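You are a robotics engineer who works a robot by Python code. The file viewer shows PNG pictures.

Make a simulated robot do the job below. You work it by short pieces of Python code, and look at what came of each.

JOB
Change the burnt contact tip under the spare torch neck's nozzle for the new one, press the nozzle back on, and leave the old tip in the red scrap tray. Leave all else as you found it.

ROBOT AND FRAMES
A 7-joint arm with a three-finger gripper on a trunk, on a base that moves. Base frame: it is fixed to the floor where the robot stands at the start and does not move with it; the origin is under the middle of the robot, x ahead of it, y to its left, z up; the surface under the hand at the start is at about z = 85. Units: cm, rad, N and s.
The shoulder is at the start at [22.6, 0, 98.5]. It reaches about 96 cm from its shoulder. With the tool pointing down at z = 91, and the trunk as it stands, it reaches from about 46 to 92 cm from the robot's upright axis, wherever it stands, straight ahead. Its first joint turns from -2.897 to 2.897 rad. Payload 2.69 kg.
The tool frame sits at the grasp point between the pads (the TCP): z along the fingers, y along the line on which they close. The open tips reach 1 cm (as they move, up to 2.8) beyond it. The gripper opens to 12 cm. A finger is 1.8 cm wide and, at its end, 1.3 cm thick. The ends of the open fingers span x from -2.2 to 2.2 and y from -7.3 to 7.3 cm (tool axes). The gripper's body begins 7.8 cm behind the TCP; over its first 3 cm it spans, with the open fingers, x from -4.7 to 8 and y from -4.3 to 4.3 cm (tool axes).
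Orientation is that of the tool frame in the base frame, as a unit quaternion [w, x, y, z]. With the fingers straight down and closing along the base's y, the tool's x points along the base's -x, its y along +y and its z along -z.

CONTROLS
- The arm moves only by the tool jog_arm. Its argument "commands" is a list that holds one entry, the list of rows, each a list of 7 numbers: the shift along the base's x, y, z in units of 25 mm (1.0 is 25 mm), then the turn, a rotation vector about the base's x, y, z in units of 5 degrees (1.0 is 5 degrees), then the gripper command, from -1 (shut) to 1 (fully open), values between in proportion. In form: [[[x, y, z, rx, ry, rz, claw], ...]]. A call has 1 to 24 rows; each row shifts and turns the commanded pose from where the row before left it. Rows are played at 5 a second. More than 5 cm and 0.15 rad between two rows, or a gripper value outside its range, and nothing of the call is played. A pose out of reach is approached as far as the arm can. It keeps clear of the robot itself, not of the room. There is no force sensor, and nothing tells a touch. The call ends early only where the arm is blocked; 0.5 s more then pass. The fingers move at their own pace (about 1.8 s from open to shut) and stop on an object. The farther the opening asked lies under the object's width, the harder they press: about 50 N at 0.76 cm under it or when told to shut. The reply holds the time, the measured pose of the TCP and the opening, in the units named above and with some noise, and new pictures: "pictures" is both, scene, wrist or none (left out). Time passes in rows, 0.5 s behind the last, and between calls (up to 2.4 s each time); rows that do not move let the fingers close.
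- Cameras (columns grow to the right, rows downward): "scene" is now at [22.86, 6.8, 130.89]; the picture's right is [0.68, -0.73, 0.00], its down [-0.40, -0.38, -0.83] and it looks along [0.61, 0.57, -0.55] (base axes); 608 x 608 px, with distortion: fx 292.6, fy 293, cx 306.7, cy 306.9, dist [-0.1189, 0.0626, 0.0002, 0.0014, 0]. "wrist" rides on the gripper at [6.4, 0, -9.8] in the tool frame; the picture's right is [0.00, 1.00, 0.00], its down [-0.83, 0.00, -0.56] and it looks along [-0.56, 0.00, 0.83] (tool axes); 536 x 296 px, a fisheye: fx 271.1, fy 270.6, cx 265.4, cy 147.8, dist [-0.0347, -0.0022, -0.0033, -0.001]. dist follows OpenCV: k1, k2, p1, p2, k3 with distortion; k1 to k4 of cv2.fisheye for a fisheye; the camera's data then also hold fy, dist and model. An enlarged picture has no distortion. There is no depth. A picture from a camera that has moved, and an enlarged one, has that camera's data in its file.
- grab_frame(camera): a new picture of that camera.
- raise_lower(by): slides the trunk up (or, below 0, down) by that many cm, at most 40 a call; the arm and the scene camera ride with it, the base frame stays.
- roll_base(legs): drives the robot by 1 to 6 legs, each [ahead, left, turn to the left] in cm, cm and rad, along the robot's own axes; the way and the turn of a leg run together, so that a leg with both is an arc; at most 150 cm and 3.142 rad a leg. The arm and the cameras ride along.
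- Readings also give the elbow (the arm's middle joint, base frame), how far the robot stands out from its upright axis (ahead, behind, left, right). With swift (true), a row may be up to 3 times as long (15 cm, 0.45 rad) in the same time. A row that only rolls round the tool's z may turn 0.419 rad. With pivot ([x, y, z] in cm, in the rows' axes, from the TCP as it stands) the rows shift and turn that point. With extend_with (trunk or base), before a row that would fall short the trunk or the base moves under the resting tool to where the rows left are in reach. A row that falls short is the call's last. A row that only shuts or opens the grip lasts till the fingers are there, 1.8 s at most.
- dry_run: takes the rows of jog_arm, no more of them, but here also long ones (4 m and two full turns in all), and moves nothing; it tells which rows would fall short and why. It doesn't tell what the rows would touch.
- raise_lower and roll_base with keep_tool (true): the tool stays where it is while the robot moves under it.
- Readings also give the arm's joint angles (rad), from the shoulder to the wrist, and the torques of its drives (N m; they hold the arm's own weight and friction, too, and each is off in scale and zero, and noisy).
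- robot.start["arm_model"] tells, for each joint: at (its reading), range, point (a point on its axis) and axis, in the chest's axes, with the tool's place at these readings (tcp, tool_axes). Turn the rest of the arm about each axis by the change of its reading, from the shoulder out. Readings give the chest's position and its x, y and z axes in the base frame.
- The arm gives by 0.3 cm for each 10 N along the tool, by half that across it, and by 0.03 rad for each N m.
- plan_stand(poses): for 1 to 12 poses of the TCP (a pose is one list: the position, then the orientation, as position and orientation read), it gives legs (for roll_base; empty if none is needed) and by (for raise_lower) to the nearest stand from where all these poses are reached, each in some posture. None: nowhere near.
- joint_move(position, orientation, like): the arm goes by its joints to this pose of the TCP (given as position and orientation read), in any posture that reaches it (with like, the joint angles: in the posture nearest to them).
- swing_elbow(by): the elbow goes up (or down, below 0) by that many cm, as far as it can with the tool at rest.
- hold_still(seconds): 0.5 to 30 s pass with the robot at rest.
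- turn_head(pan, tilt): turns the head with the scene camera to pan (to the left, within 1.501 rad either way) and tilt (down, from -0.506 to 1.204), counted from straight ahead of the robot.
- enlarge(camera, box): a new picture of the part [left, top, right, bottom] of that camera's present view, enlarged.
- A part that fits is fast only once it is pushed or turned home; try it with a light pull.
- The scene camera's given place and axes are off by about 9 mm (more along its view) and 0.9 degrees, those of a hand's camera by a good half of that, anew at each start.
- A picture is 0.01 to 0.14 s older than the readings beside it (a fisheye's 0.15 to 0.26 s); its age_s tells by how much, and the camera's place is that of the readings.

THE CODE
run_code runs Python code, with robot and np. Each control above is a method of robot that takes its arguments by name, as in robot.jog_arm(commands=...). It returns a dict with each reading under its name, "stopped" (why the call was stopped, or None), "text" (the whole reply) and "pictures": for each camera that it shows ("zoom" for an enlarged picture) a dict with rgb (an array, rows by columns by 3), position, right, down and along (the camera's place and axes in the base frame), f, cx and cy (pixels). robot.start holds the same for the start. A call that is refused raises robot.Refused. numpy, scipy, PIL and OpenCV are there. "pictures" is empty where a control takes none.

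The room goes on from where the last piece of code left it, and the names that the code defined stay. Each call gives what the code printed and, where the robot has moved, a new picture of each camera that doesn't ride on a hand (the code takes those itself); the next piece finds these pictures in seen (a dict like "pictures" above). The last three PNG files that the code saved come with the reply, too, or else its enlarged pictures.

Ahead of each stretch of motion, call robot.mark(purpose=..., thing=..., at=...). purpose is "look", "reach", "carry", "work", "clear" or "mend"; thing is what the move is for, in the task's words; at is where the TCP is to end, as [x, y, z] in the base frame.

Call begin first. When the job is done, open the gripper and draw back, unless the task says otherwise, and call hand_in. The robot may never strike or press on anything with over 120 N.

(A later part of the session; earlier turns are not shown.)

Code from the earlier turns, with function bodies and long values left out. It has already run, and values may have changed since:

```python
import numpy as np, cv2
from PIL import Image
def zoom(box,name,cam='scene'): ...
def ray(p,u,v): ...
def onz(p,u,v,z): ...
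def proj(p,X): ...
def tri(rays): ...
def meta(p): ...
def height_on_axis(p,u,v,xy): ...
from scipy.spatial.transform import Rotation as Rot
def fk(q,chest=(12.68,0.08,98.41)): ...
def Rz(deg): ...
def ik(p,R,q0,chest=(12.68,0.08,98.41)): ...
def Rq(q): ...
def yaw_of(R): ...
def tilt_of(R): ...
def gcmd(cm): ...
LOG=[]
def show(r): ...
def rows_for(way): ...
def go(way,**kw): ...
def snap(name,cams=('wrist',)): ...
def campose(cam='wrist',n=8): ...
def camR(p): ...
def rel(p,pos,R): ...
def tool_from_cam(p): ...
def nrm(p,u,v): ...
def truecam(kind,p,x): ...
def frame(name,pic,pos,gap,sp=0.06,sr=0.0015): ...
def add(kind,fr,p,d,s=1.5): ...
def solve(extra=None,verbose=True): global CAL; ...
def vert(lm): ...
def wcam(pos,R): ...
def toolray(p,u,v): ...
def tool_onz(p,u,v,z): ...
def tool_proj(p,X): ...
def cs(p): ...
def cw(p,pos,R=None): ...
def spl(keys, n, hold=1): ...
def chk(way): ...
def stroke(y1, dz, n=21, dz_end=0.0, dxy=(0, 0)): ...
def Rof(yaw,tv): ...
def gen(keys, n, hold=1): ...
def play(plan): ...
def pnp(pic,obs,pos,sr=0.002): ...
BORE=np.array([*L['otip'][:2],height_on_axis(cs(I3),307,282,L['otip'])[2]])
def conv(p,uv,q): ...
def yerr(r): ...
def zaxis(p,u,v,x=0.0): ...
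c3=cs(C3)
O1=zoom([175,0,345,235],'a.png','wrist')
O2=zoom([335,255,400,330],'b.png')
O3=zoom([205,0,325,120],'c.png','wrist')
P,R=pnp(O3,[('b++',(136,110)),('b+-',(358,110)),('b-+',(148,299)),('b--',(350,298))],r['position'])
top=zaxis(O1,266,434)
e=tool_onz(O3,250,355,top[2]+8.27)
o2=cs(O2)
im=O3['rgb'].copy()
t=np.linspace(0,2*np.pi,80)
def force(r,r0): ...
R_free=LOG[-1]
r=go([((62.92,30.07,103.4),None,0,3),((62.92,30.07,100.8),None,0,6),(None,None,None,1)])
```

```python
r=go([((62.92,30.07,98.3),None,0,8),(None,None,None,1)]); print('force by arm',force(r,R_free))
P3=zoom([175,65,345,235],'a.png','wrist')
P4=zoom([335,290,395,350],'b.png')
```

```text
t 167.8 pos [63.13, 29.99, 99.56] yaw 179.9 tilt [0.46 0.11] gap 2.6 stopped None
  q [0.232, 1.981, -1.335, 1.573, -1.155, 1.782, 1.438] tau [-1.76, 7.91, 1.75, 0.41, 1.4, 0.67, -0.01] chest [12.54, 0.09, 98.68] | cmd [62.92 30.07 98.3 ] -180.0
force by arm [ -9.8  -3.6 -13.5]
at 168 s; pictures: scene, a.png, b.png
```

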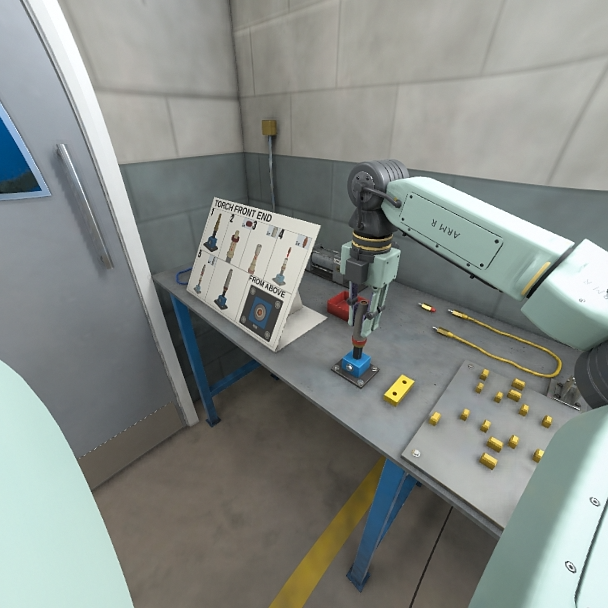

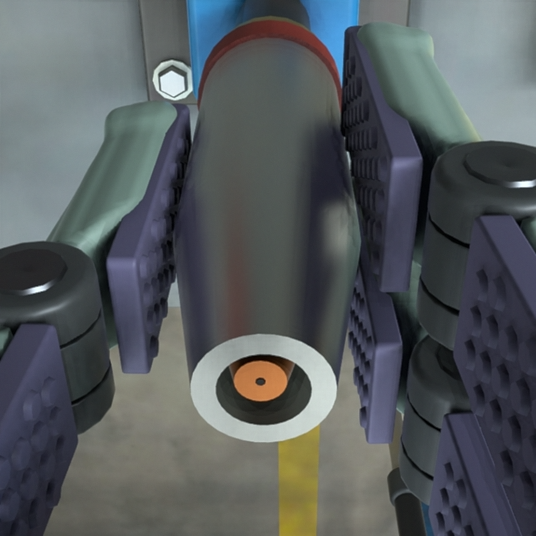

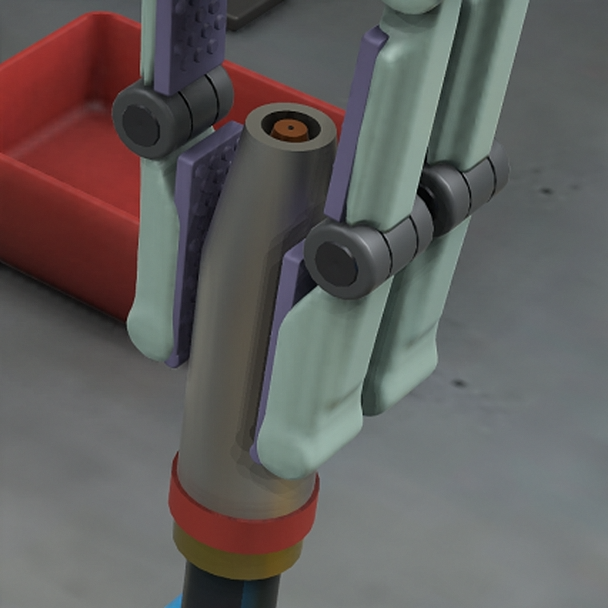

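```python
p4=cs(P4); print('nozzle top',height_on_axis(p4,291,126,BORE).round(2),'ring front',height_on_axis(p4,244,520,BORE).round(2),'tip',height_on_axis(p4,290,127,BORE).round(2))
print('orig  ',height_on_axis(c3,291,113,BORE).round(2),height_on_axis(c3,243,511,BORE).round(2),height_on_axis(c3,291,120,BORE).round(2))
r=go([((62.95,30.03,99.8),None,0,4),(None,None,None,2)]); print('force by arm',force(r,R_free))
P5=zoom([175,65,345,235],'a.png','wrist')
P6=zoom([335,290,395,350],'b.png')
```

```text
nozzle top [ 63.08  29.95 102.74] ring front [63.12 29.88 93.43] tip [ 63.07  29.97 102.71]
orig   [ 63.07  29.97 102.83] [63.1  29.91 93.47] [ 63.08  29.96 102.68]
t 169.1 pos [63.14, 30.05, 99.68] yaw 180.0 tilt [-0.23 -0.11] gap 2.6 stopped None
  q [0.227, 1.988, -1.333, 1.559, -1.143, 1.794, 1.431] tau [0.45, 15.04, 8.87, -5.36, 0.28, 0.77, 0.0] chest [12.62, 0.01, 98.66] | cmd [62.95 30.03 99.8 ] -180.0
force by arm [-2.6 -4.   9.3]
at 169 s; pictures: scene, a.png, b.png
```

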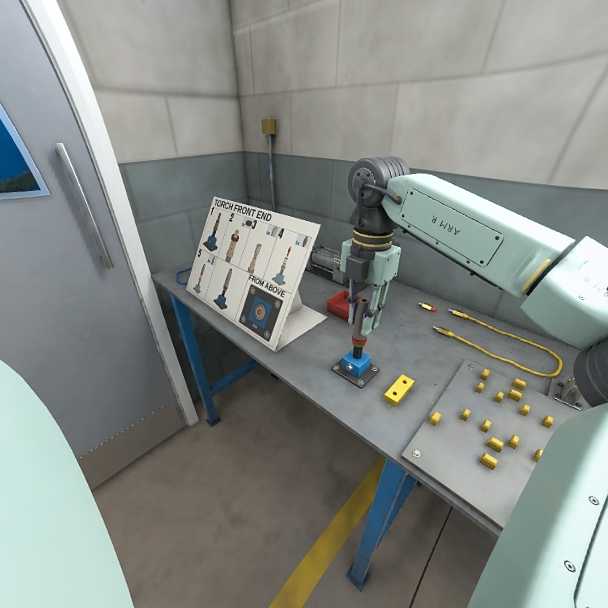

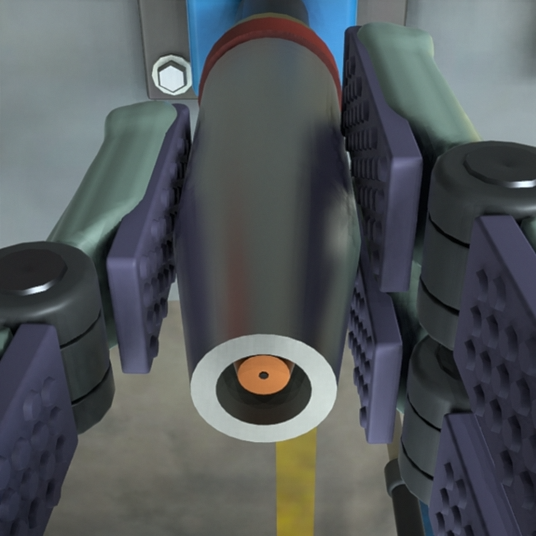

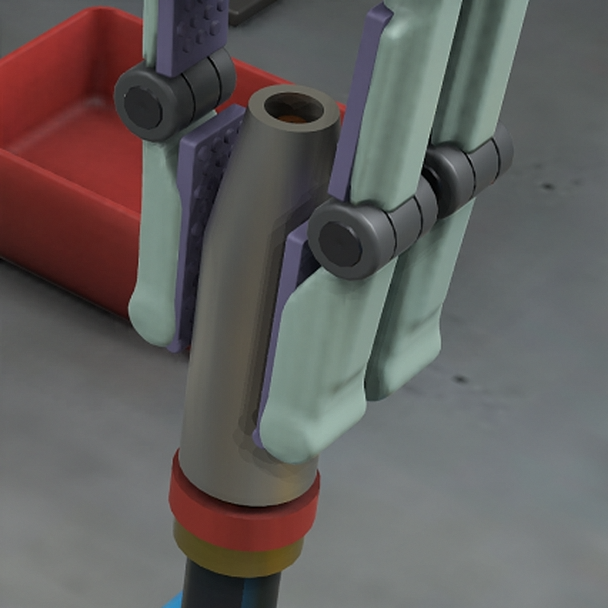

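```python
r=go([((62.98,30.03,98.1),None,0,5),(None,None,None,2)]); print('force by arm',force(r,R_free))
P7=zoom([335,290,395,350],'c.png')
r=go([((62.98,30.0,99.0),None,0,2),(None,None,4.4,1),(None,None,None,1)]); 
P8=zoom([175,65,345,235],'a.png','wrist')
P9=zoom([335,290,395,350],'b.png')
```

```text
t 170.6 pos [63.24, 29.98, 99.4] yaw 179.9 tilt [0.23 0.11] gap 2.6 stopped None
  q [0.229, 1.983, -1.339, 1.567, -1.152, 1.784, 1.435] tau [-1.51, 7.11, 0.97, -0.04, 0.86, 0.09, -0.07] chest [12.59, -0.06, 98.66] | cmd [62.98 30.03 98.1 ] -180.0
force by arm [ -7.   -2.  -15.7]
t 171.7 pos [63.23, 29.99, 99.35] yaw 179.9 tilt [ 0.23 -0.  ] gap 4.38 stopped None
  q [0.23, 1.984, -1.337, 1.569, -1.15, 1.784, 1.436] tau [-0.73, 12.04, 6.21, -4.26, -0.09, 0.08, 0.0] chest [12.61, 0.06, 98.64] | cmd [62.98 30.   99.  ] -180.0
at 172 s; pictures: scene, c.png, a.png, b.png
```

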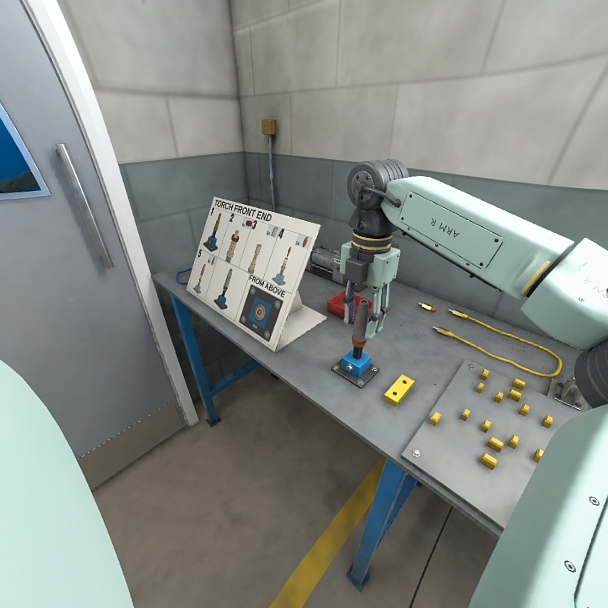

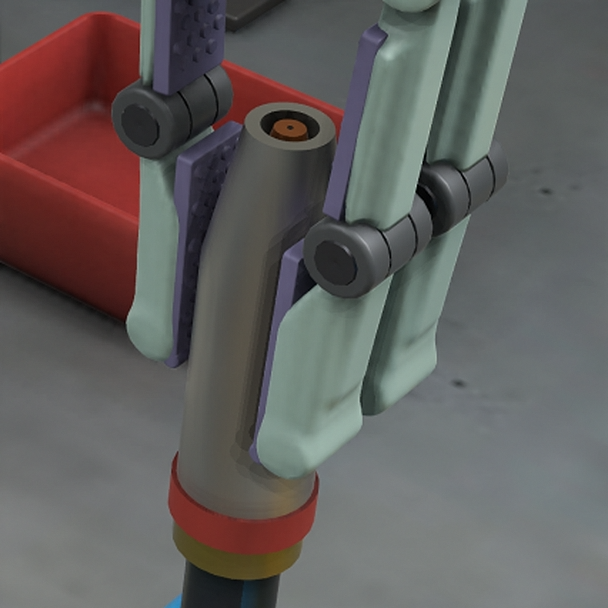

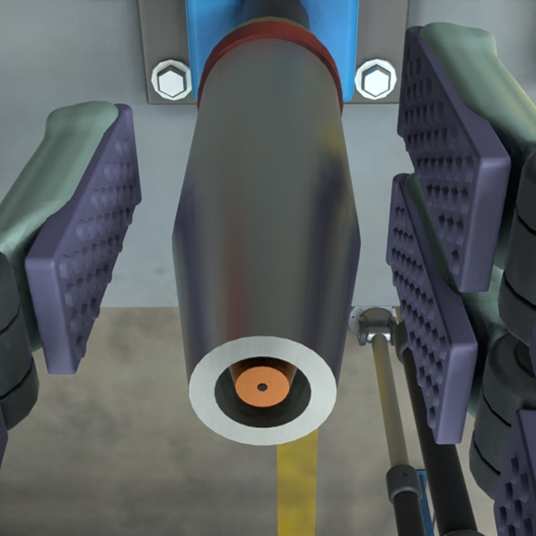

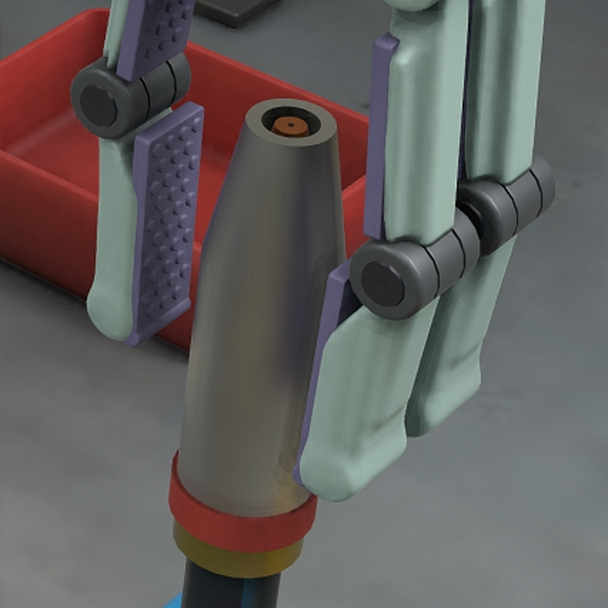

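```python
robot.mark(purpose='clear',thing='nozzle',at=[63,25,114])
r=play(gen([(0.55,62.98,29.8,108,-180,8,0,0),(1,63,25,114,-180,12,0,0)],10,2))
Q1=zoom([318,285,428,410],'a.png')
w=robot.grab_frame(camera='wrist')['pictures']['wrist']; Image.fromarray(w['rgb']).resize((1072,592),Image.LANCZOS).save('b.png')
Q2=zoom([338,294,388,344],'c.png')
```

```text
max step 1.95 cm 0.00 deg
t 174.1 pos [63.31, 26.27, 113.11] yaw 179.9 tilt [0.11 0.23] gap 11.99 stopped None
  q [0.239, 2.161, -1.213, 1.307, -1.037, 2.005, 1.302] tau [-1.01, 11.28, 4.72, -4.66, -0.14, 0.14, -0.02] chest [12.62, 0.07, 98.64] | cmd [ 63.  25. 114.] -180.0
  elbow [51.78, -3.4, 119.74]
at 174 s; pictures: scene, a.png, b.png, c.png
```

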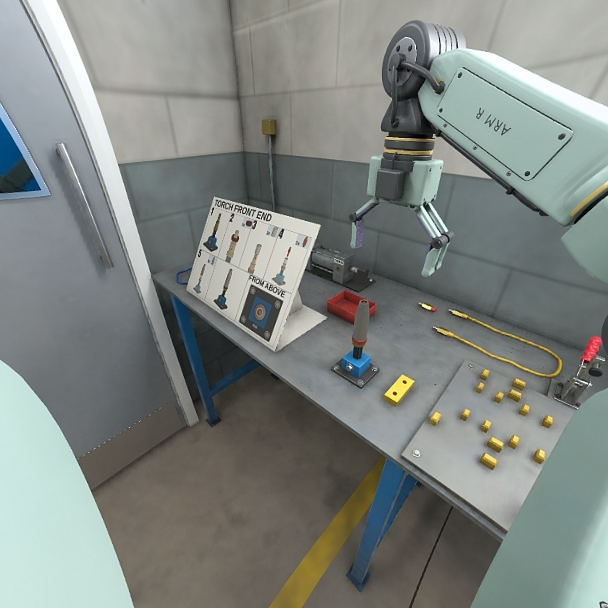

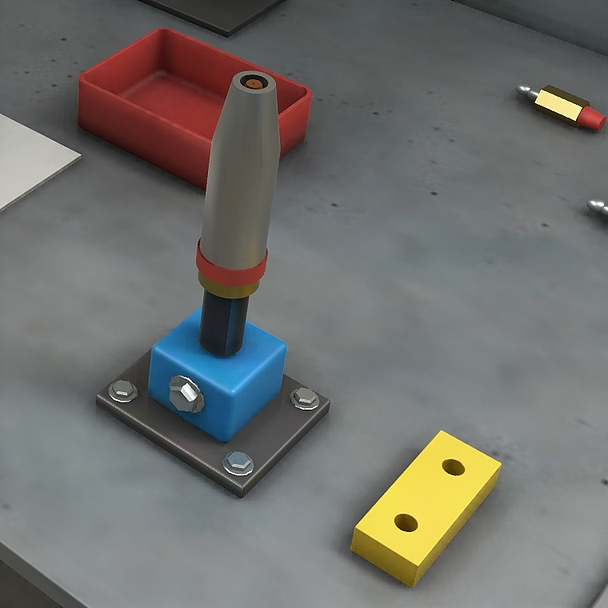

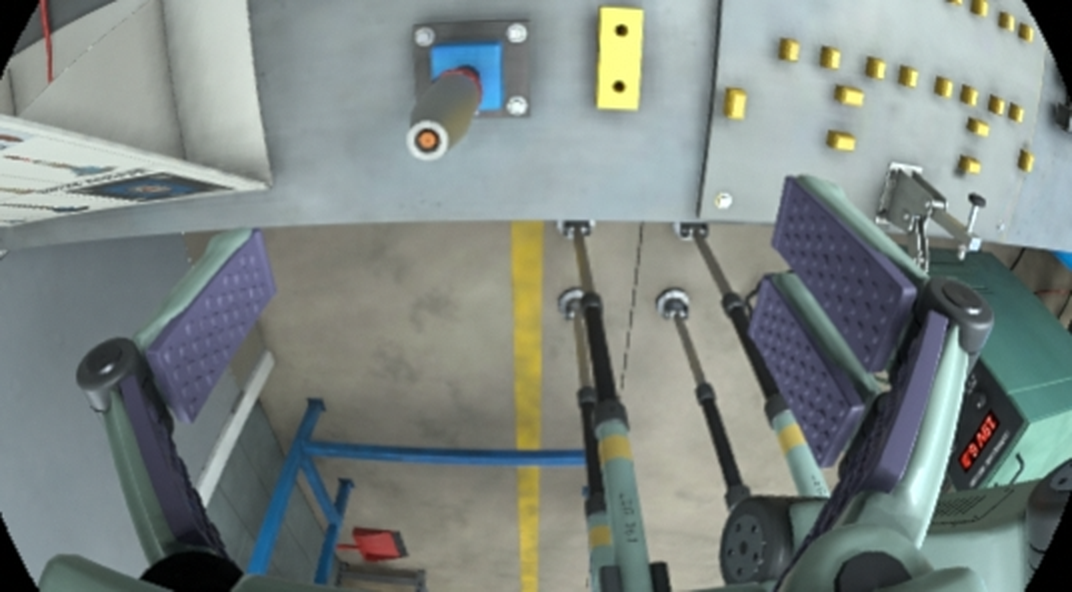

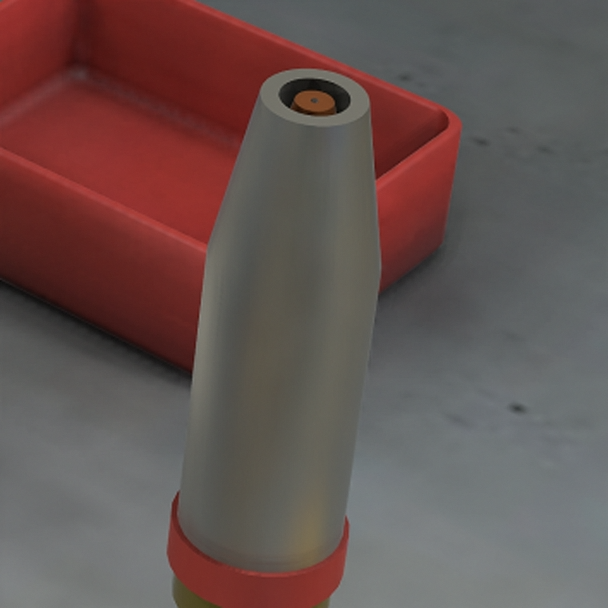

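Request:
hand_in()

```text
Handed in.
```

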